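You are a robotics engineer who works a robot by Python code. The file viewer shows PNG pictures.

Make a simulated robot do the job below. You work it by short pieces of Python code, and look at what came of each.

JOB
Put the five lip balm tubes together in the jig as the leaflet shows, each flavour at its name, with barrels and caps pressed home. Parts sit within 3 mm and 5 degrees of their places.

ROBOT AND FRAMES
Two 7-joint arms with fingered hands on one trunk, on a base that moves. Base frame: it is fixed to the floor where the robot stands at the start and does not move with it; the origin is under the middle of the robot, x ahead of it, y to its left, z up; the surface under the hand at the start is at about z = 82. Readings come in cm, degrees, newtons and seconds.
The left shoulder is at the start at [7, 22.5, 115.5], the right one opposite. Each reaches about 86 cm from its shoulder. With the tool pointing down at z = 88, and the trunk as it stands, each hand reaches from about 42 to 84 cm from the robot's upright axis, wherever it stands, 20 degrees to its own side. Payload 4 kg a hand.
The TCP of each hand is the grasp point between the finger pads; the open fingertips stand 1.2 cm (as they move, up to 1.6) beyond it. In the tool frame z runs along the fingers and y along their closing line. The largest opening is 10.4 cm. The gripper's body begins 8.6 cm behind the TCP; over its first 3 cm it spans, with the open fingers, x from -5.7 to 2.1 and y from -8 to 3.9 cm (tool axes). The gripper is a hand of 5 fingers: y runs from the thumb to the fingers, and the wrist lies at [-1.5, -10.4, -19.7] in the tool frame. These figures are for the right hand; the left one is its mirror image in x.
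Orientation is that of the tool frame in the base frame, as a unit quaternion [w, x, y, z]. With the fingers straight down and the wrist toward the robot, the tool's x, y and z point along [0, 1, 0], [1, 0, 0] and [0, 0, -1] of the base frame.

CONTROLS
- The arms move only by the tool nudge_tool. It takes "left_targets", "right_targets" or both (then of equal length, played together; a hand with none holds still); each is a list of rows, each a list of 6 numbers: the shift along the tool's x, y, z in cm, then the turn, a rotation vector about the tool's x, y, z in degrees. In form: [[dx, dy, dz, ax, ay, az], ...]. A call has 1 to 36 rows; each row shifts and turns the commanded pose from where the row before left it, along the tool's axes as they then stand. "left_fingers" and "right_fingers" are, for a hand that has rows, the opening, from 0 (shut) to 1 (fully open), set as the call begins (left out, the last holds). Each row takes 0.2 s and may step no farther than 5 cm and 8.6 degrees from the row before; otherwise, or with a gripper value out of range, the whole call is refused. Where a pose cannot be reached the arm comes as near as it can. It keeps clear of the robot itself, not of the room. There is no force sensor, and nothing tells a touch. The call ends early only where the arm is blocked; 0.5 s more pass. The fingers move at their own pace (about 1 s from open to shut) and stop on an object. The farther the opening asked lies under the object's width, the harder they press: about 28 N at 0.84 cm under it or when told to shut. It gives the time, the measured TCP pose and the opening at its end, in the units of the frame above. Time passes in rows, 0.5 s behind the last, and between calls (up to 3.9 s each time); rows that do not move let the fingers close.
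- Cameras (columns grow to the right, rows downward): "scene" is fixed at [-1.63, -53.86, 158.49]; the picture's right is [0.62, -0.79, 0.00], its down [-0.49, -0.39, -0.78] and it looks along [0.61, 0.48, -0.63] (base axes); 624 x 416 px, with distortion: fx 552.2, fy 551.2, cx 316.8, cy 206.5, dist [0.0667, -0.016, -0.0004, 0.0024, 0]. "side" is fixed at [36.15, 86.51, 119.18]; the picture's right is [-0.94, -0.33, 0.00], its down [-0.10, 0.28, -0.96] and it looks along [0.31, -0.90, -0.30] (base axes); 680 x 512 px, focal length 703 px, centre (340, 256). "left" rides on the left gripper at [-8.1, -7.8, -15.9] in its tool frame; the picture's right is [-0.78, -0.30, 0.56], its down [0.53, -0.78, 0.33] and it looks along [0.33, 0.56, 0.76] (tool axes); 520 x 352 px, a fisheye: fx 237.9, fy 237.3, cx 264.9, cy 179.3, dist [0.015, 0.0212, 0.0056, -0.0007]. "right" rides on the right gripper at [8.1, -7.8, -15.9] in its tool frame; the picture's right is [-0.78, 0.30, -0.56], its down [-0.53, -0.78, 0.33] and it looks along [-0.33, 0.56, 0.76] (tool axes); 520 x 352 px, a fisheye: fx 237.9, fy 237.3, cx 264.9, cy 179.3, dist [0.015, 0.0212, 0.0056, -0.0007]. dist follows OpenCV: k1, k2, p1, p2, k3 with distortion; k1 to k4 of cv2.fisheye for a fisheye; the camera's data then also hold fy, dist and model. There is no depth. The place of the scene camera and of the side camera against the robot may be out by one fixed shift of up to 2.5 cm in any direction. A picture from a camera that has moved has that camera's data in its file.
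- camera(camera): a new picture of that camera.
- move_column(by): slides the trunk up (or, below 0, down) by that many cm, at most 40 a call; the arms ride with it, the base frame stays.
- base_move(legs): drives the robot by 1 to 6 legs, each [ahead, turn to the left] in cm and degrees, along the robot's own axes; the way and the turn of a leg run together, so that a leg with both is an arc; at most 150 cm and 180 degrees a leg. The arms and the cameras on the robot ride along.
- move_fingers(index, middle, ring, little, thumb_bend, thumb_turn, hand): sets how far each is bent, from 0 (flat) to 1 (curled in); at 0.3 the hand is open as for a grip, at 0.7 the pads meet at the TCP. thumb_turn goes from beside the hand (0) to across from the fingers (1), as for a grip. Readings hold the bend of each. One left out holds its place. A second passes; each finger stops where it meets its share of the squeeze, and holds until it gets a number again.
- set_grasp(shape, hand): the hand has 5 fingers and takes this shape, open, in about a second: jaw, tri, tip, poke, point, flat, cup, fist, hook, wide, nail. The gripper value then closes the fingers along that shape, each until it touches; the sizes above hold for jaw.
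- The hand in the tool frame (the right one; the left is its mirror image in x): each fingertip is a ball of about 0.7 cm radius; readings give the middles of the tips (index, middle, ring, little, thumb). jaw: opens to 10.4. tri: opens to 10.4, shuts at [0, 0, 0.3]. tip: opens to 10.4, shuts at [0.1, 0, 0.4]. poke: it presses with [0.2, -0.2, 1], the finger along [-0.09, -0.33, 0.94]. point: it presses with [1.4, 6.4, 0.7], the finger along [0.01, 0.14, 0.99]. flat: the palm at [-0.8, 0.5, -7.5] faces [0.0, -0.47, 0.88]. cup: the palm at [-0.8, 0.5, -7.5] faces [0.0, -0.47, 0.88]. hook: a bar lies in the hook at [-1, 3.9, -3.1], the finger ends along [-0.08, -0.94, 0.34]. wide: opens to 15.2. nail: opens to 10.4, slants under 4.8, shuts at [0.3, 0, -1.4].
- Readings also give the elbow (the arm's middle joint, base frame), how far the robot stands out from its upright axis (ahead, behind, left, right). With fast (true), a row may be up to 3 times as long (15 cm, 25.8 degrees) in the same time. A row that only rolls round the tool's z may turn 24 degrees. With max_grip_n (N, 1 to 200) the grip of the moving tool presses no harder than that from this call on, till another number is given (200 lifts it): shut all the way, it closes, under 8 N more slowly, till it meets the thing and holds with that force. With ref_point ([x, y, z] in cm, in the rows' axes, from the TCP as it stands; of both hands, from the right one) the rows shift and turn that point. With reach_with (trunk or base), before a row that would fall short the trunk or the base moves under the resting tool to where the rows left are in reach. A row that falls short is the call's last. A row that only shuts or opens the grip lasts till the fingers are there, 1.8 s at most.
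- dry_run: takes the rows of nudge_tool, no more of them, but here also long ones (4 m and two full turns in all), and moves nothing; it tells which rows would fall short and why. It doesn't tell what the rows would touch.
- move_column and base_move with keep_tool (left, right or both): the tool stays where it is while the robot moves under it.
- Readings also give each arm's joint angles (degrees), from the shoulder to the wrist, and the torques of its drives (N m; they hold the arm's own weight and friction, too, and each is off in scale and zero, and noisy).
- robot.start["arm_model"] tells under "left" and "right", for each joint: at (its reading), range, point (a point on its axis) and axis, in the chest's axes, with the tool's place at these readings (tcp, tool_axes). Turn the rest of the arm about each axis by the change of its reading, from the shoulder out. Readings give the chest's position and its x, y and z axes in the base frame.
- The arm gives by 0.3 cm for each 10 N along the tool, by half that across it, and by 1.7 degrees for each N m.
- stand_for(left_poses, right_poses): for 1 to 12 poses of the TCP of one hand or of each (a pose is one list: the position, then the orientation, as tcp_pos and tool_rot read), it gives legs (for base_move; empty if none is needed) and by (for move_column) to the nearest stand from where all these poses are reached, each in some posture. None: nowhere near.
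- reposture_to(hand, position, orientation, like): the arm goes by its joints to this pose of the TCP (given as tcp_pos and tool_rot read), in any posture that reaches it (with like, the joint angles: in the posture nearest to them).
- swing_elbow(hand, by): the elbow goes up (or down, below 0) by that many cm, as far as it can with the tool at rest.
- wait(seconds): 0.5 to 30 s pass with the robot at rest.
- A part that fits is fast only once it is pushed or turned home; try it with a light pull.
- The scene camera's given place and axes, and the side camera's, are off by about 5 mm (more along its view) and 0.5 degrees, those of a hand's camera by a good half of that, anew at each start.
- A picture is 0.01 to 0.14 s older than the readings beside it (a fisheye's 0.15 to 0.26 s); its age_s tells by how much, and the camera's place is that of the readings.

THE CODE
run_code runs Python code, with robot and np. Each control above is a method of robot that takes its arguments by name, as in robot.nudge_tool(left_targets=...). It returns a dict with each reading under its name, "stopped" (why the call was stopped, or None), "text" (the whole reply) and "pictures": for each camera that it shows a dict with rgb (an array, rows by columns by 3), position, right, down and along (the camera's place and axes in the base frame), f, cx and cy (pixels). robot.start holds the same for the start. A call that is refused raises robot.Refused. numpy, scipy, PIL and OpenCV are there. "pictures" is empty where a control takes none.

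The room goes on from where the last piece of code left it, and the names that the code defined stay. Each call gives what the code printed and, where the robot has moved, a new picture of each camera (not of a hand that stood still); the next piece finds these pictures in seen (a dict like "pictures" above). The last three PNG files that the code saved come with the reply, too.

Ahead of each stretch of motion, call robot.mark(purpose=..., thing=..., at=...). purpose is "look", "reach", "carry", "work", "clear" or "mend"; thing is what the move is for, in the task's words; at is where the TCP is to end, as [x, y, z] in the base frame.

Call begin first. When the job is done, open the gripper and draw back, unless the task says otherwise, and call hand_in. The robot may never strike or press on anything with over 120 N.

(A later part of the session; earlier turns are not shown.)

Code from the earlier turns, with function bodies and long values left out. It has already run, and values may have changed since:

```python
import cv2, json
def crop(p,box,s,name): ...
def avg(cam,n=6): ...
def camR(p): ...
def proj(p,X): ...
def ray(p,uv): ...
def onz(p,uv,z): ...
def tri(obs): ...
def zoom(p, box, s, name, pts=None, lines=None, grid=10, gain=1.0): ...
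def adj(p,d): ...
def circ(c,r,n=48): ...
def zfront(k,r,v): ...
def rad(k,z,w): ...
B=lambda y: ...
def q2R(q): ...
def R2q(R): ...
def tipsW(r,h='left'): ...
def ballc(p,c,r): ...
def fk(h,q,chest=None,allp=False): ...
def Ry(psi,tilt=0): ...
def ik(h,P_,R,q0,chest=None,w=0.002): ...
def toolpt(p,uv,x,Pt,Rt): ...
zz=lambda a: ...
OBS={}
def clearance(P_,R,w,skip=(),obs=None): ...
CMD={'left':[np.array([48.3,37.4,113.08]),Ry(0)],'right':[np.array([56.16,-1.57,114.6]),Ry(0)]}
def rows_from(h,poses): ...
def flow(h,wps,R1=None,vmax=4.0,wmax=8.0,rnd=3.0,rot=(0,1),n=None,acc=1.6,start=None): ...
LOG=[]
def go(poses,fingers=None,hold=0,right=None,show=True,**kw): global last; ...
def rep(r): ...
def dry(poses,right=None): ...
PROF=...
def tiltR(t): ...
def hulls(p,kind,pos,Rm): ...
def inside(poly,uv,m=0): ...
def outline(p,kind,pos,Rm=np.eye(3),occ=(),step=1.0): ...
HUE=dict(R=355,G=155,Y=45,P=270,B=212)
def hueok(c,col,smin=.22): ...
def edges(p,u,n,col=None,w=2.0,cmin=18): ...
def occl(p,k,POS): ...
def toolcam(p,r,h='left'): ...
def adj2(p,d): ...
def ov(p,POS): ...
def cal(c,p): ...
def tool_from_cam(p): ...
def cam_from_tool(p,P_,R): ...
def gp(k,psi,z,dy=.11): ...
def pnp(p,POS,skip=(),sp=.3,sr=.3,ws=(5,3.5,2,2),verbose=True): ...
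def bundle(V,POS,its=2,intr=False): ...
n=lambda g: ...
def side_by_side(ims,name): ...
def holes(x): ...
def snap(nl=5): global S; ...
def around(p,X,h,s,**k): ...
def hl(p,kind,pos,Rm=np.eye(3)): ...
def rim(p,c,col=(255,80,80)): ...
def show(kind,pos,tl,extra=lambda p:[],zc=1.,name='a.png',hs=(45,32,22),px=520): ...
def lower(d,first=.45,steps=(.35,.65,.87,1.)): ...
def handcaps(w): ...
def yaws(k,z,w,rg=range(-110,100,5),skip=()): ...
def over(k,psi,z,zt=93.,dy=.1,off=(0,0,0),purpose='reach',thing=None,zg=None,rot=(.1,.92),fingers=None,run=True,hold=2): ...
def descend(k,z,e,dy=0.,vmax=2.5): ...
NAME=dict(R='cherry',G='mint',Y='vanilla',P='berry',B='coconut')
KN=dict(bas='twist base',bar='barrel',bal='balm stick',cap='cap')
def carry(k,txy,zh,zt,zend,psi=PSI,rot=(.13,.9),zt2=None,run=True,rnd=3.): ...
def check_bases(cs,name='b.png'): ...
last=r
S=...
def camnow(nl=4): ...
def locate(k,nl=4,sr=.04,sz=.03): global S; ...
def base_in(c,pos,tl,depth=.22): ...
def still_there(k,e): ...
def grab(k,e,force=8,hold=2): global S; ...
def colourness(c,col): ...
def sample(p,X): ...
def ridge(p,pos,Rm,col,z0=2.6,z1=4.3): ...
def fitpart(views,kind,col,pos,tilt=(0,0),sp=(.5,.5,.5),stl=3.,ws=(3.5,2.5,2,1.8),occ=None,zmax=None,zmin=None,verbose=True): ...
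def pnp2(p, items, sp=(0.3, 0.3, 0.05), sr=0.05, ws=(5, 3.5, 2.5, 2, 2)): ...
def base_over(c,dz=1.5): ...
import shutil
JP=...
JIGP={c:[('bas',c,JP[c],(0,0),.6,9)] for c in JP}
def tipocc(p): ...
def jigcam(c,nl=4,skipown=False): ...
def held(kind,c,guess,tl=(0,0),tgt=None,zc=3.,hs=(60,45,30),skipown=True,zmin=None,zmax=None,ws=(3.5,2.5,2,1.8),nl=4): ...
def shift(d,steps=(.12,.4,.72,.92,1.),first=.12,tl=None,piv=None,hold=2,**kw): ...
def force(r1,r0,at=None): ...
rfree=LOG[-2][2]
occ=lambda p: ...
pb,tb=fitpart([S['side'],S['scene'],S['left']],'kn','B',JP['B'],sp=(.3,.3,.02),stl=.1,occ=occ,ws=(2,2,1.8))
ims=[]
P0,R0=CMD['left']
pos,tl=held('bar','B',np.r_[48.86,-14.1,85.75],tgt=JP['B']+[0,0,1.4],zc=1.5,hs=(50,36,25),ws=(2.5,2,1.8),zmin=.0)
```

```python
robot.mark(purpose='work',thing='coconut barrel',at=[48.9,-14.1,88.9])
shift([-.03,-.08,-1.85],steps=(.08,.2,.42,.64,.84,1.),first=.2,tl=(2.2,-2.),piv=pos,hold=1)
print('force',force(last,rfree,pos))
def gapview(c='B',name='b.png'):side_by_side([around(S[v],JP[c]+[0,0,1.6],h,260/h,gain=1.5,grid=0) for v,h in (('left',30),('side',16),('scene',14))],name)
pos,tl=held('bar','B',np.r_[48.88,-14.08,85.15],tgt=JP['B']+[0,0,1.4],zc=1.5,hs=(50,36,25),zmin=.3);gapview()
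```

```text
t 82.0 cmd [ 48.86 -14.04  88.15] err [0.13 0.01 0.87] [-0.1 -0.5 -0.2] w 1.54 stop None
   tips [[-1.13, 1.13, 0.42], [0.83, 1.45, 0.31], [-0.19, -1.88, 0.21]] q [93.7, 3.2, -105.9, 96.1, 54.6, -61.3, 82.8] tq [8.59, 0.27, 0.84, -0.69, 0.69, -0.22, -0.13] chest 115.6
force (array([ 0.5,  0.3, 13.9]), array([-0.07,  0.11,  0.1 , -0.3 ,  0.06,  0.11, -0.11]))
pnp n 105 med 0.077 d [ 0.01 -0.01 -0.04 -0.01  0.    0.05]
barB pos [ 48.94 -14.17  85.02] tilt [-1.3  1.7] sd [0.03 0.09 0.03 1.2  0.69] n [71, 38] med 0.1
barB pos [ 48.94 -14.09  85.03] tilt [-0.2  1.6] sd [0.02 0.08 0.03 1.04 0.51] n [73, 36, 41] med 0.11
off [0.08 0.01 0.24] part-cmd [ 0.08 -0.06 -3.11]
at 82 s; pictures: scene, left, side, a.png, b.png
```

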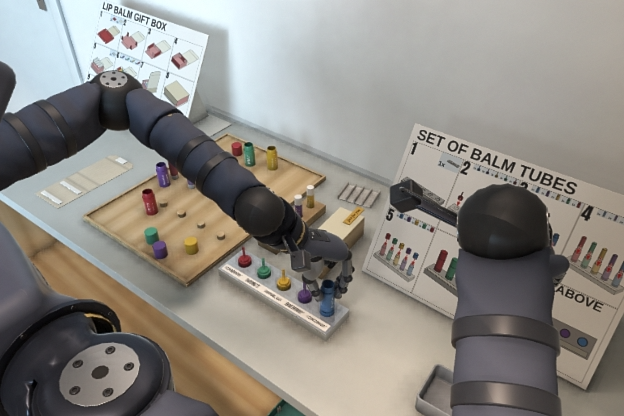

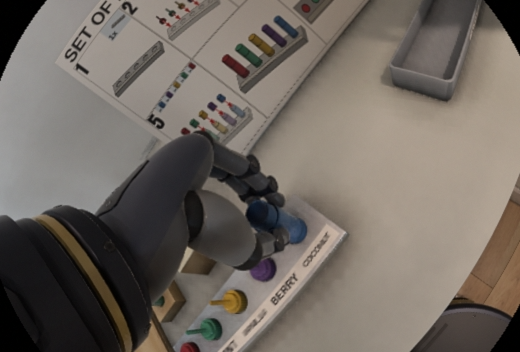

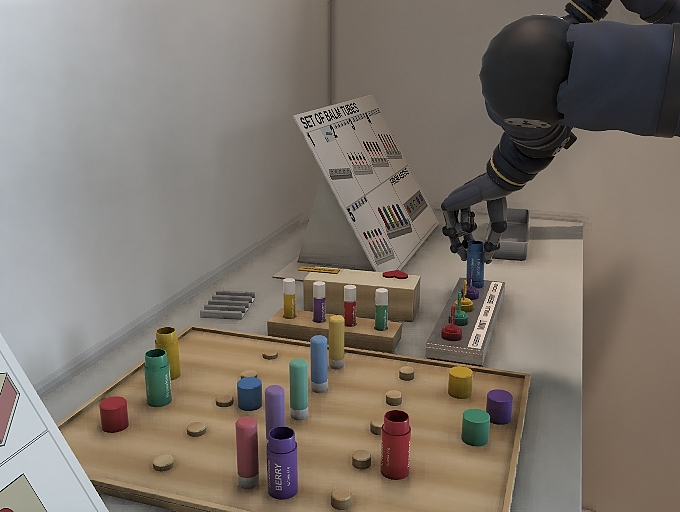

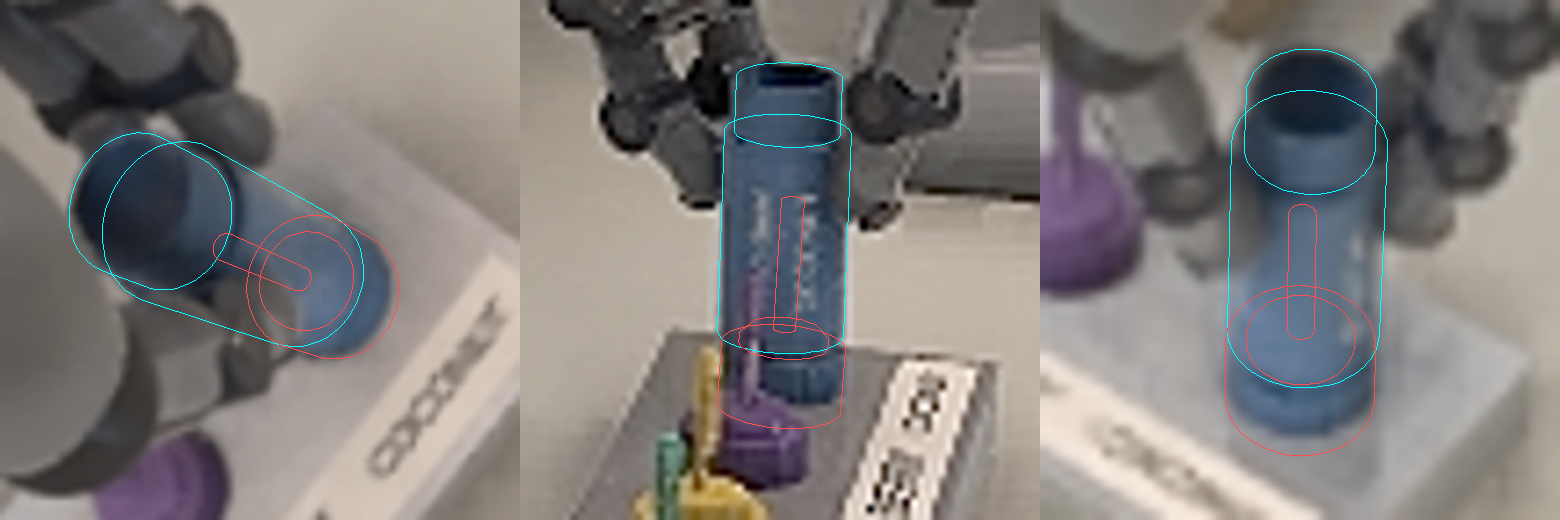

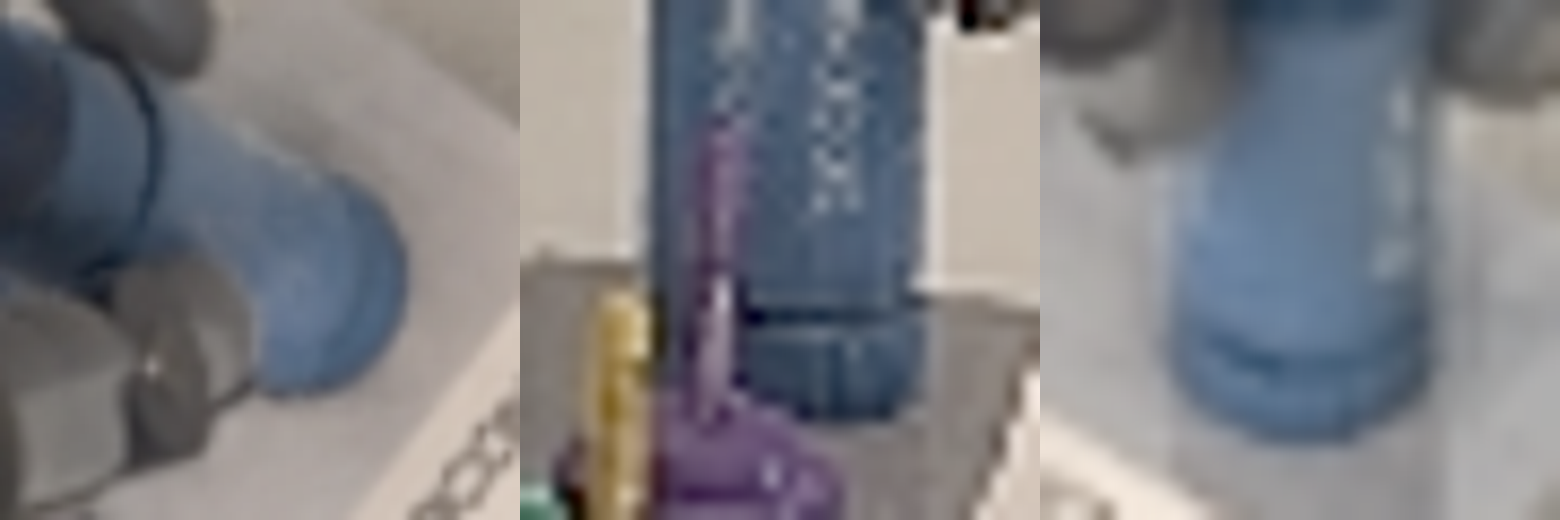

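```python
shift([-.12,0,-.7],steps=(.35,.7,1.),first=.35,hold=1)
print('force',force(last,rfree,pos))
pos,tl=held('bar','B',np.r_[48.88,-14.08,84.85],tgt=JP['B']+[0,0,1.4],zc=1.5,hs=(50,36,25),zmin=.3,ws=(2.5,2,1.8));gapview()
```

```text
t 82.8 cmd [ 48.74 -14.04  87.45] err [ 0.4  -0.06  1.21] [-0.4 -0.8  0. ] w 1.6 stop None
   tips [[-0.94, 1.11, 0.43], [0.83, 1.45, 0.31], [-0.19, -1.88, 0.21]] q [93.1, 3.1, -106.1, 96.2, 53.6, -61.3, 83.4] tq [5.71, -0.72, -1.59, 0.39, 1.46, -0.55, -0.1] chest 115.6
force (array([ 2.1, -0.3, 19.5]), array([-0.08, -0.48,  0.05, -0.04, -0.02, -0.04, -0.02]))
pnp n 104 med 0.113 d [-0.21  0.05 -0.08 -0.    0.01  0.03]
barB pos [ 48.92 -14.18  84.77] tilt [-1.3  0.9] sd [0.03 0.11 0.03 1.49 0.64] n [71, 37] med 0.12
barB pos [ 48.92 -14.13  84.77] tilt [-0.1  0.7] sd [0.03 0.08 0.03 0.91 0.5 ] n [71, 37, 44] med 0.14
off [ 0.06 -0.03 -0.02] part-cmd [ 0.18 -0.09 -2.68]
at 83 s; pictures: scene, left, side, a.png, b.png
```

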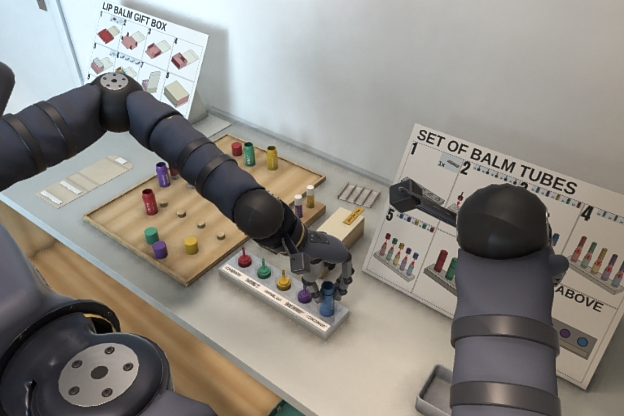

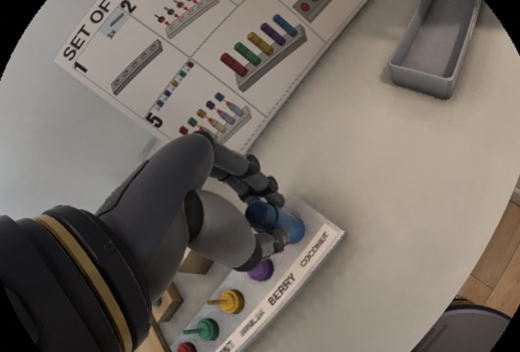

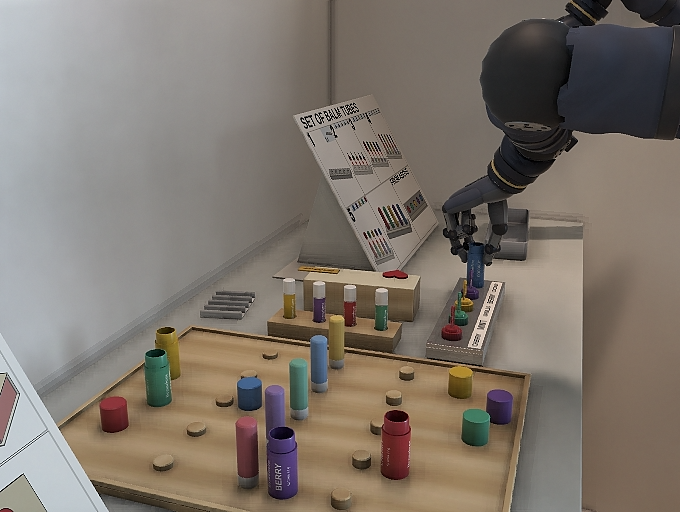

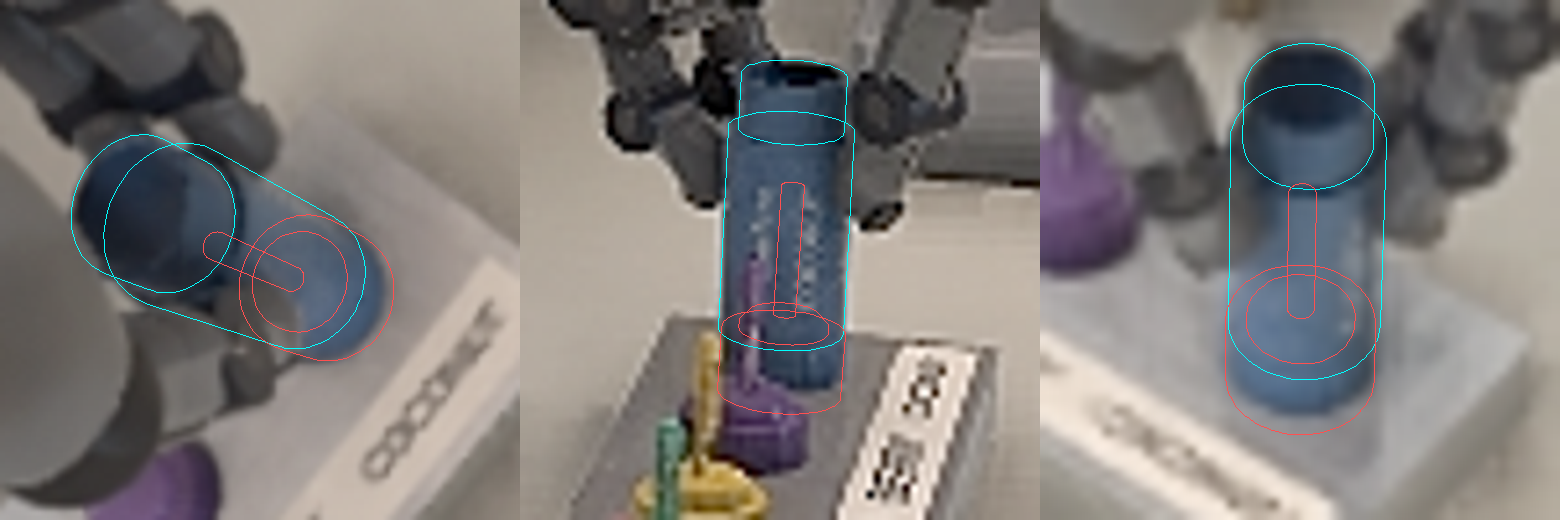

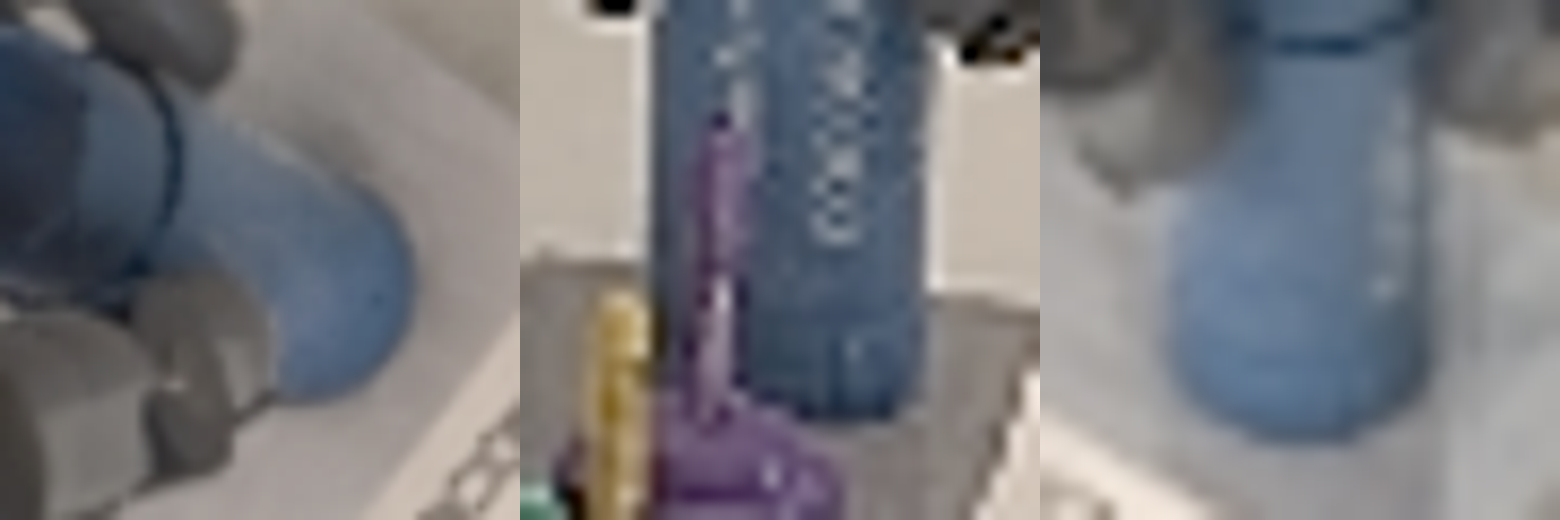

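```python
def release(k,up,dx=(0,0),fingers=.37,hold=2):
    P0,R0=CMD['left']
    robot.mark(purpose='clear',thing=NAME[k[-1]]+' '+KN[k[:3]],at=[float(v) for v in np.round(P0+[0,0,5],1)])
    return go([(P0+np.r_[dx,up]*s,R0) for s in (.6,1.)],fingers=fingers,hold=hold)
release('barB',1.25,(.12,0))
OBS['jB']=[(*JP['B'][:2],1.3,90.4)]
pos,tl=held('bar','B',np.r_[48.88,-14.08,84.79],tgt=JP['B']+[0,0,1.4],zc=1.5,hs=(50,36,25),zmin=.3,ws=(2.5,2,1.8))
yaws('barP',86.65,3.6,range(-100,125,10));yaws('barP',87.9,3.2,range(-100,125,10))
over('barP',85,91.5,zt=94.,zg=86.7,dy=0,run=False)
```

```text
t 84.1 cmd [ 48.86 -14.04  88.7 ] err [-0.05  0.07  0.06] [ 0.  -0.1 -0.2] w 3.98 stop None
   tips [[-0.93, 2.6, 0.42], [0.91, 2.64, 0.42], [0.08, -2.76, 0.32]] q [94.3, 3.0, -106.5, 96.6, 55.2, -61.3, 83.3] tq [14.73, 0.52, 5.67, -1.26, -0.6, 0.13, 0.1] chest 115.5
pnp n 96 med 0.105 d [-0.09 -0.02  0.05  0.02 -0.    0.01]
barB pos [ 48.93 -14.16  84.78] tilt [-1.1  0.5] sd [0.03 0.1  0.02 1.35 0.51] n [114, 65] med 0.13
barB pos [ 48.94 -14.14  84.78] tilt [-0.7  0.3] sd [0.02 0.03 0.02 0.49 0.42] n [114, 63, 93] med 0.16
off [ 0.08 -0.04 -0.01] part-cmd [ 0.08 -0.11 -3.91]
barP -100:0.4 -90:0.4 -80:0.4 -70:0.3 -60:0.4 -50:-0.0 -40:-0.5 -30:-0.9 -20:-1.4 -10:-1.5 0:-1.0 10:-1.2 20:-1.7 30:-1.1 40:-0.6 50:-0.1 60:0.4 70:0.8 80:1.3 90:1.7 100:2.0 110:1.7 120:1.2
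barP -100:1.7 -90:1.4 -80:1.1 -70:0.8 -60:0.4 -50:-0.1 -40:-0.5 -30:-0.9 -20:-1.4 -10:-1.5 0:-1.0 10:-1.2 20:-1.7 30:-1.2 40:-0.7 50:-0.2 60:0.3 70:0.7 80:1.1 90:1.5 100:1.9 110:1.6 120:1.2
19 rows, clearance (np.float64(2.4905514877117723), 'balR')
every row is in reach
left fingertips at the last pose, as now bent (base frame): [[57.9, 42.6, 86.3], [56.1, 42.8, 86.3], [54.2, 39.6, 92.5], [53.0, 39.6, 93.2], [56.5, 37.4, 86.4]]
at 84 s; pictures: scene, left, side, a.png
```

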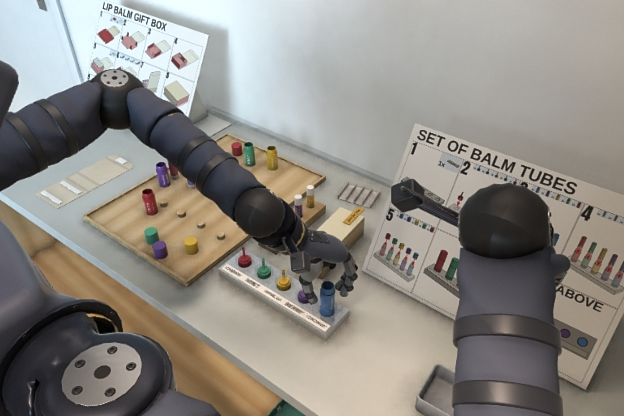

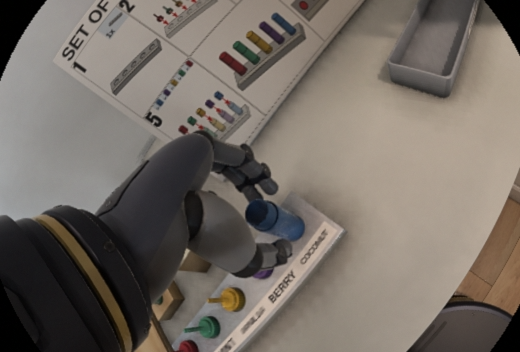

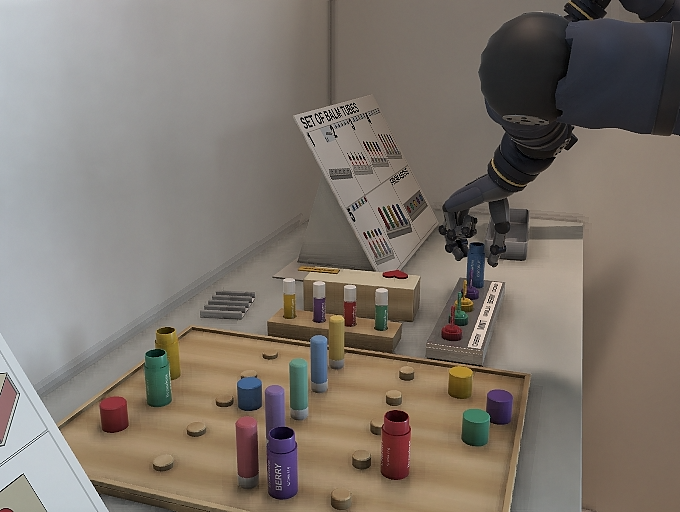

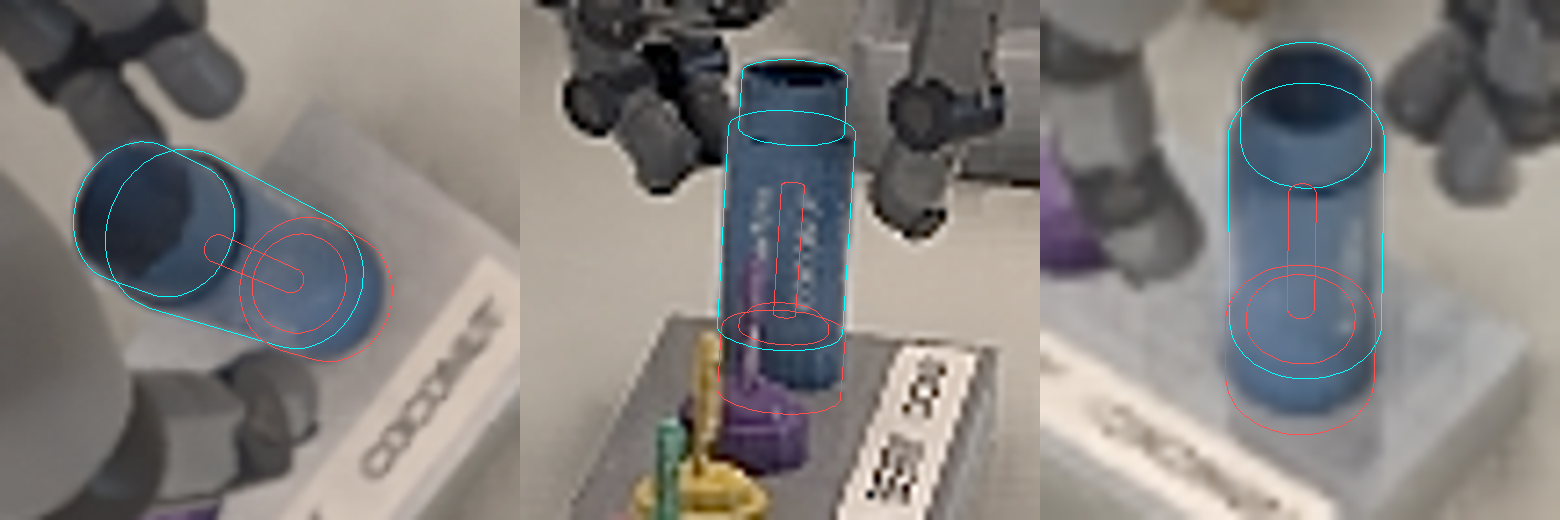

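```python
def seatbar(c,pos):
    JP[c]=np.r_[pos[:2],83.39];JIGP[c]=[('bar',c,np.r_[pos[:2],84.78],(0,0),.3,9)];OBS['j'+c]=[(*pos[:2],1.3,90.4)]
seatbar('B',np.array([48.93,-14.12]))
r=over('barP',85,91.5,zt=94.5,zg=86.7,dy=0,thing='berry barrel',off=(0,.1,0));e=locate('barP')
```

```text
19 rows, clearance (np.float64(2.542950472071375), 'balR')
t 88.4 cmd [56.78 40.22 91.5 ] err [-0.2  -0.11 -0.12] [ 0.1 -0.1 -0. ] w 3.91 stop None
   tips [[-0.93, 2.6, 0.42], [0.91, 2.64, 0.42], [0.08, -2.76, 0.32]] q [101.0, 50.4, -113.4, 90.5, 66.4, -96.3, 125.2] tq [13.93, -1.19, 4.97, -1.24, -0.63, -0.58, 0.17] chest 115.45
pnp n 375 med 0.16 d [ 0.05  0.06  0.21 -0.    0.17  0.23 -0.07]
tool-cmd [-0.09 -0.16  0.01] [0.05 0.12 0.21] tool-reading [ 0.11 -0.05  0.13] part in tool [-0.1   0.06  8.91]
at 88 s; pictures: scene, left, side, a.png
```

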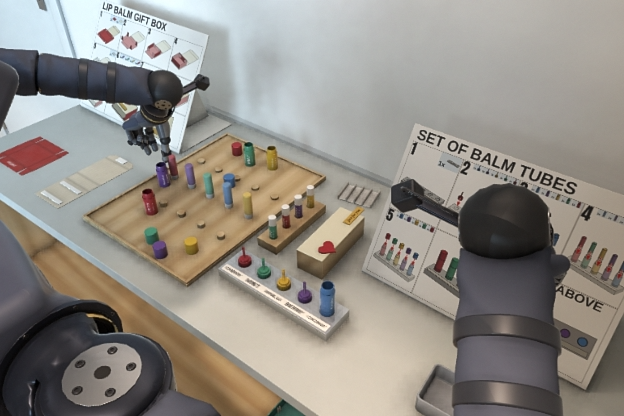

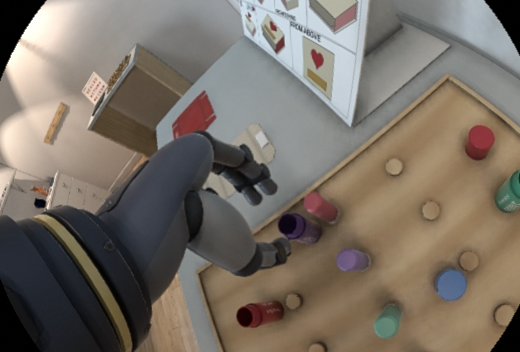

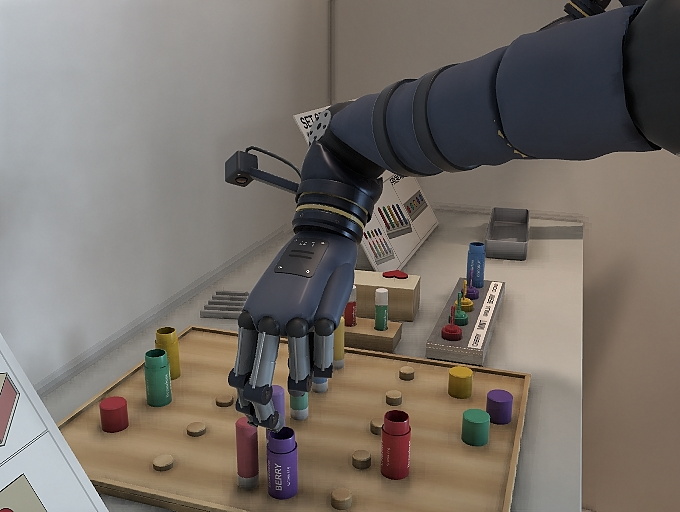

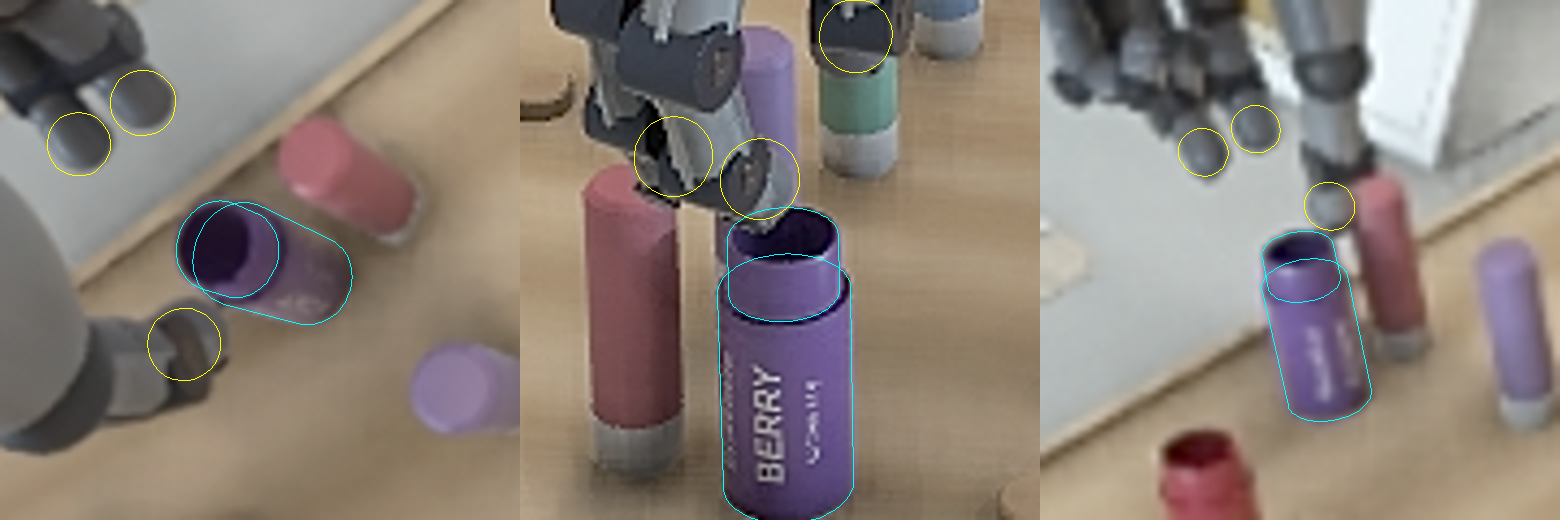

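```python
e[2]=-.05
descend('barP',86.65,e,dy=-.1);a=grab('barP',e,force=20);shutil.copy('a.png','g.png')
assert 1.2<last['left_grip_width']<2.4
FF=np.array([.0,-.05,0.])
carry('barP',JP['P'][:2],92.9,96.5,88.8,zt2=95.5,rnd=2.5,rot=(.14,.9))
pos,tl=held('bar','P',CMD['left'][0]+FF-[0,0,4.05],tgt=JP['P']+[0,0,1.4],zc=1.5)
```

```text
t 89.9 cmd [56.88 40.38 86.7 ] err [-0.1  -0.11 -0.04] [ 0.1 -0.1 -0. ] w 3.91 stop None
   tips [[-0.93, 2.6, 0.42], [0.91, 2.64, 0.42], [0.08, -2.76, 0.32]] q [96.3, 48.8, -115.6, 88.3, 64.5, -91.3, 128.0] tq [13.95, -0.54, 4.78, -1.31, -0.63, -0.52, 0.11] chest 115.45
colour share 1.0
t 91.4 cmd [56.88 40.38 86.7 ] err [-0.11 -0.1  -0.02] [ 0.1 -0.1 -0. ] w 1.96 stop None
   tips [[-0.94, 1.38, 0.38], [0.78, 1.49, 0.24], [-0.03, -1.87, 0.18]] q [96.3, 48.8, -115.6, 88.3, 64.5, -91.3, 128.0] tq [13.82, -1.13, 4.89, -1.67, -0.53, -0.57, 0.1] chest 115.45
pnp n 388 med 0.163 d [-0.05 -0.06 -0.05 -0.01  0.06  0.2  -0.08]
tool-cmd [-0.06 -0.27 -0.17] part in tool [ 0.04 -0.    3.93]
20 rows, clearance (np.float64(1.20206858600892), 'balR')
t 96.1 cmd [48.84 -8.99 92.9 ] err [-0.03  0.02 -0.12] [0.2 0.1 0.3] w 1.7 stop None
   tips [[-0.94, 1.18, 0.34], [0.89, 1.42, 0.35], [-0.06, -1.81, 0.23]] q [100.0, 10.6, -105.5, 105.4, 58.0, -64.4, 81.7] tq [14.69, 1.2, 5.78, -1.37, -0.59, 0.0, 0.1] chest 115.54
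pnp n 172 med 0.13 d [-0.13 -0.03 -0.05 -0.    0.01 -0.  ]
barP pos [48.84 -9.1  88.71] tilt [-2.   0.4] sd [0.03 0.11 0.03 1.84 0.78] n [104, 25] med 0.2
barP pos [48.87 -9.08 88.7 ] tilt [-1.  -0.8] sd [0.03 0.09 0.02 1.13 0.65] n [102, 30, 31] med 0.24
off [ 0.03 -0.04  3.91] part-cmd [ 0.03 -0.09 -4.2 ]
at 96 s; pictures: scene, left, side, g.png, a.png
```

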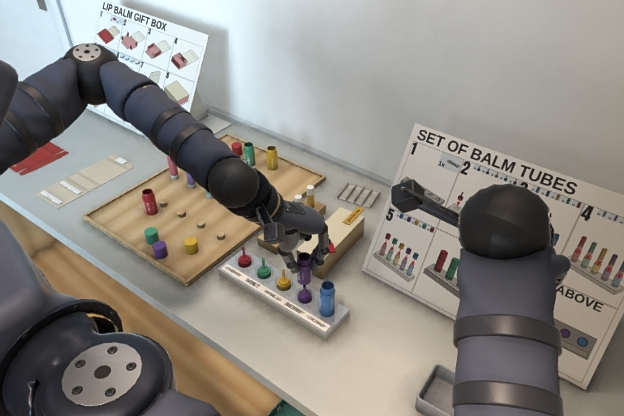

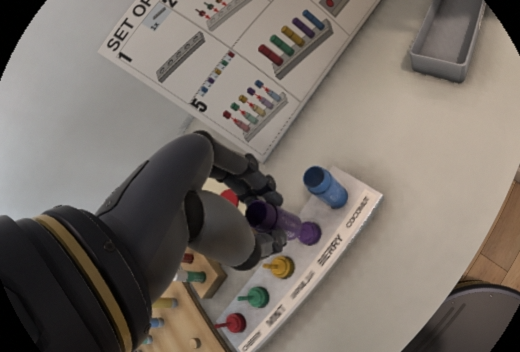

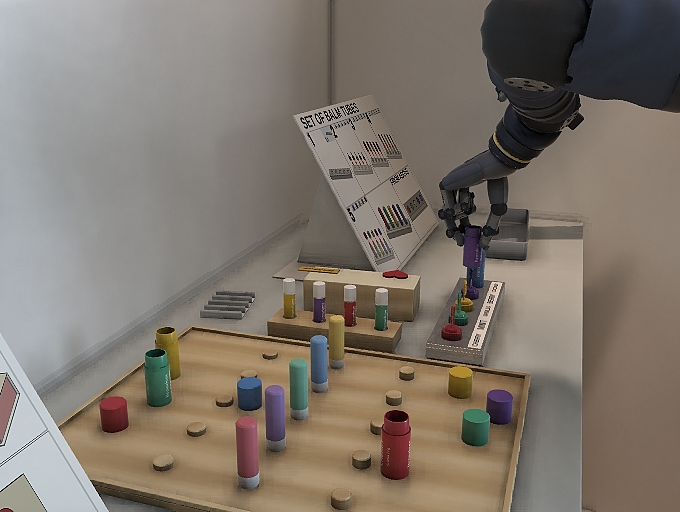

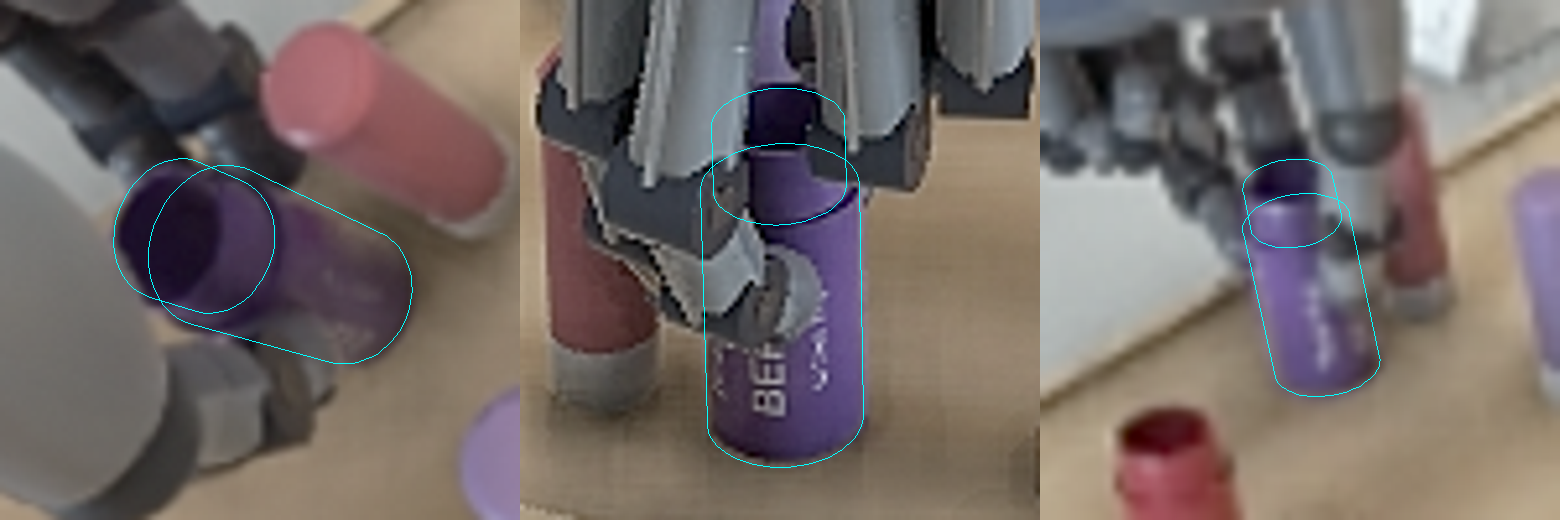

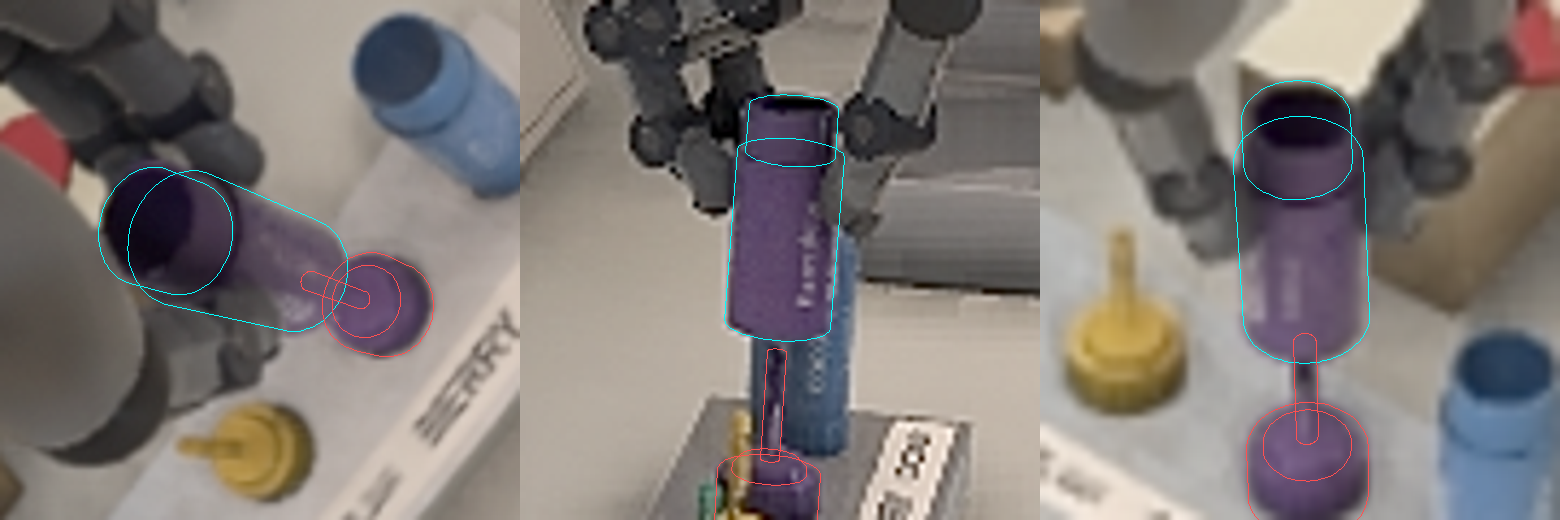

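```python
def hueok(c,col,smin=.22):
    hsv=cv2.cvtColor((np.clip(c,0,255)/255).astype(np.float32)[None],cv2.COLOR_RGB2HSV)[0]
    lo={'Y':.45,'R':.3,'P':.14,'B':.2,'G':.15}[col];h0={'P':277}.get(col,HUE[col])
    return (np.abs((hsv[:,0]-h0+180)%360-180)<{'Y':14,'P':35}.get(col,28))&(hsv[:,1]>lo)
pos,tl=held('bar','P',pos,tgt=JP['P']+[0,0,1.4],zc=1.5,ws=(2.5,2,1.8))
d=np.r_[JP['P'][:2],85.8]-pos;d[0]-=.05
shift(d);rfree=last
pos,tl=held('bar','P',pos+d,tgt=JP['P']+[0,0,1.4],zc=1.5,hs=(50,36,25),ws=(2.5,2,1.8))
```

```text
pnp n 178 med 0.132 d [-0.13 -0.03 -0.04 -0.    0.01 -0.  ]
barP pos [48.83 -9.04 88.72] tilt [-1.4  0.6] sd [0.03 0.07 0.02 1.25 0.68] n [106, 50] med 0.23
barP pos [48.82 -9.   88.7 ] tilt [-0.4  0. ] sd [0.02 0.02 0.02 0.52 0.53] n [103, 57, 58] med 0.21
off [-0.02  0.04  3.91] part-cmd [-0.02 -0.01 -4.2 ]
t 97.6 cmd [48.81 -9.03 90.  ] err [ 0.08 -0.07  0.03] [ 0.2 -0.   0.3] w 1.76 stop None
   tips [[-0.94, 1.18, 0.34], [0.89, 1.42, 0.35], [-0.06, -1.81, 0.23]] q [96.8, 10.1, -107.2, 104.6, 54.0, -63.5, 83.1] tq [12.62, 0.79, 4.24, -1.09, -0.4, -0.11, 0.07] chest 115.54
pnp n 187 med 0.115 d [-0.12  0.04 -0.01 -0.01  0.01  0.04]
barP pos [48.87 -9.   86.1 ] tilt [0.4 0.4] sd [0.03 0.04 0.03 1.06 0.81] n [78, 62] med 0.18
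barP pos [48.88 -9.04 86.09] tilt [0.5 0.1] sd [0.02 0.01 0.03 0.3  0.48] n [76, 61, 91] med 0.2
off [ 0.04 -0.    1.3 ] part-cmd [ 0.07 -0.01 -3.9 ]
at 98 s; pictures: scene, left, side, a.png
```

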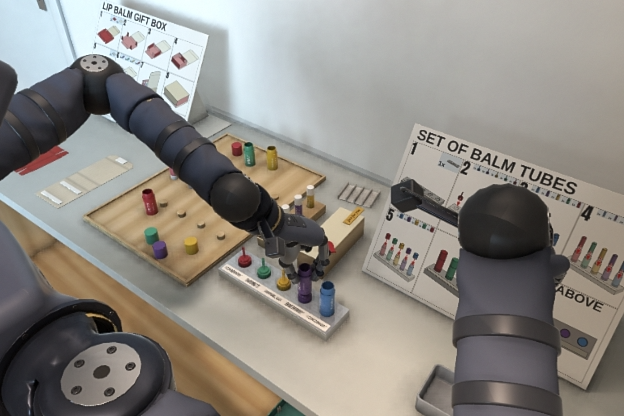

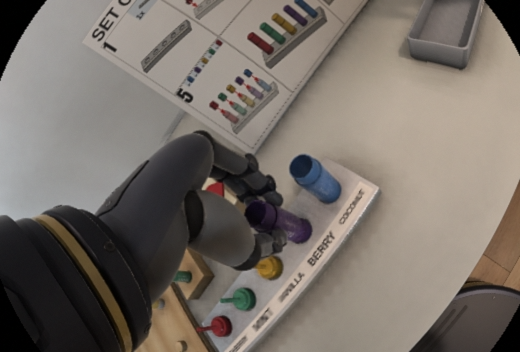

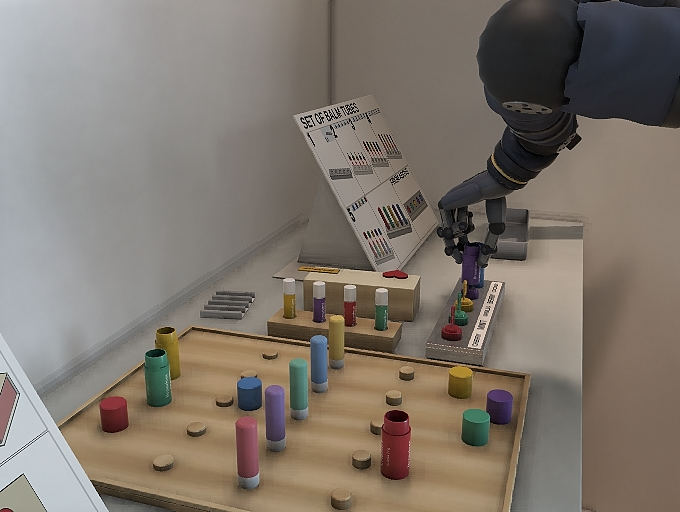

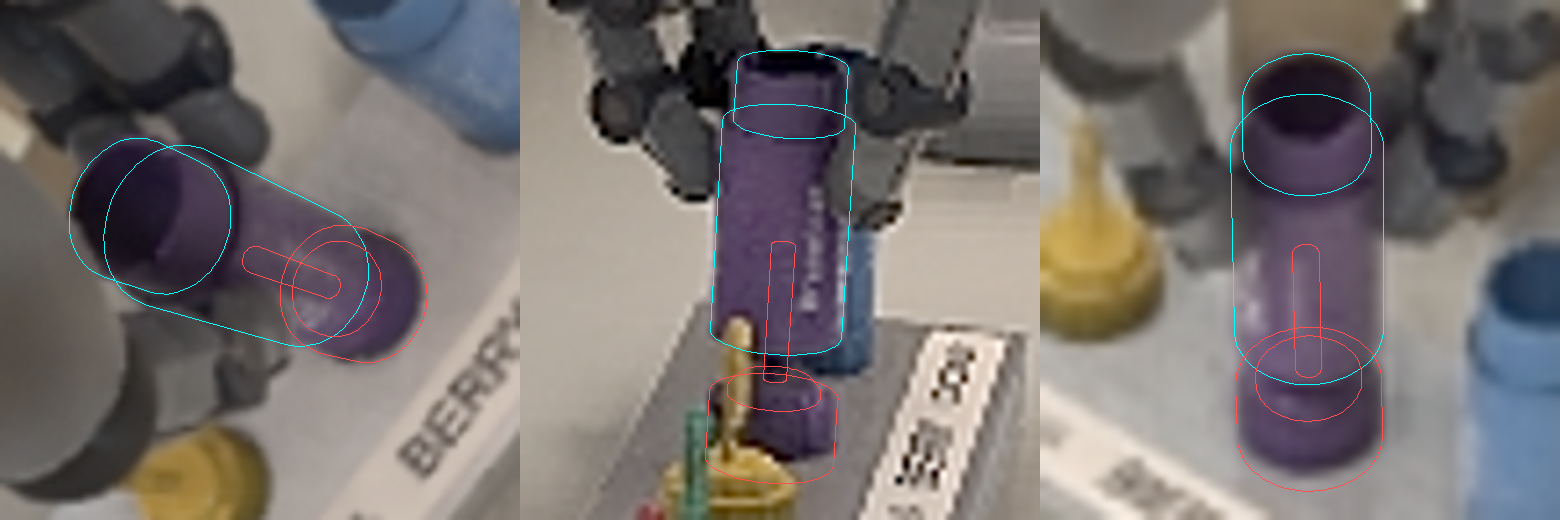

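```python
rfree=LOG[-2][2]
def press(k,dz,dxy=(-.15,0),zseat=84.79):
    c=k[-1];robot.mark(purpose='work',thing=NAME[c]+' '+KN[k[:3]],at=[float(v) for v in np.round(CMD['left'][0]+[0,0,dz+1.3],1)])
    n=int(np.ceil(abs(dz)/.45));shift([*dxy,dz],steps=np.linspace(0,1,n+1)[1:],first=.8,hold=1)
    print('force',force(last,rfree,np.r_[JP[c][:2],zseat+1]))
press('barP',-2.55)
pos,tl=held('bar','P',np.r_[JP['P'][:2],84.85],tgt=JP['P']+[0,0,1.4],zc=1.5,hs=(50,36,25),zmin=.3,ws=(2.5,2,1.8));gapview('P')
```

```text
t 99.2 cmd [48.66 -9.03 87.45] err [ 0.25 -0.2   1.07] [-0.1 -0.6  0.1] w 1.79 stop None
   tips [[-0.87, 1.12, 0.3], [0.89, 1.42, 0.35], [0.13, -1.79, 0.17]] q [94.6, 9.7, -108.0, 103.9, 50.9, -63.0, 84.1] tq [6.08, -1.25, -0.87, -0.02, 1.07, -0.14, 0.05] chest 115.49
force (array([ 0.7,  1.7, 19.2]), array([-0.35, -1.07,  0.12,  0.21, -0.11, -0.17,  0.02]))
pnp n 187 med 0.113 d [-0.15  0.09  0.04 -0.02 -0.    0.13]
barP pos [48.78 -9.09 84.79] tilt [-1.8  2. ] sd [0.06 0.07 0.04 1.37 0.89] n [40, 24] med 0.16
barP pos [48.77 -9.12 84.77] tilt [-1.6  2.1] sd [0.05 0.03 0.03 0.49 0.77] n [39, 24, 41] med 0.15
off [-0.07 -0.08 -0.02] part-cmd [ 0.11 -0.08 -2.67]
at 99 s; pictures: scene, left, side, a.png, b.png
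```

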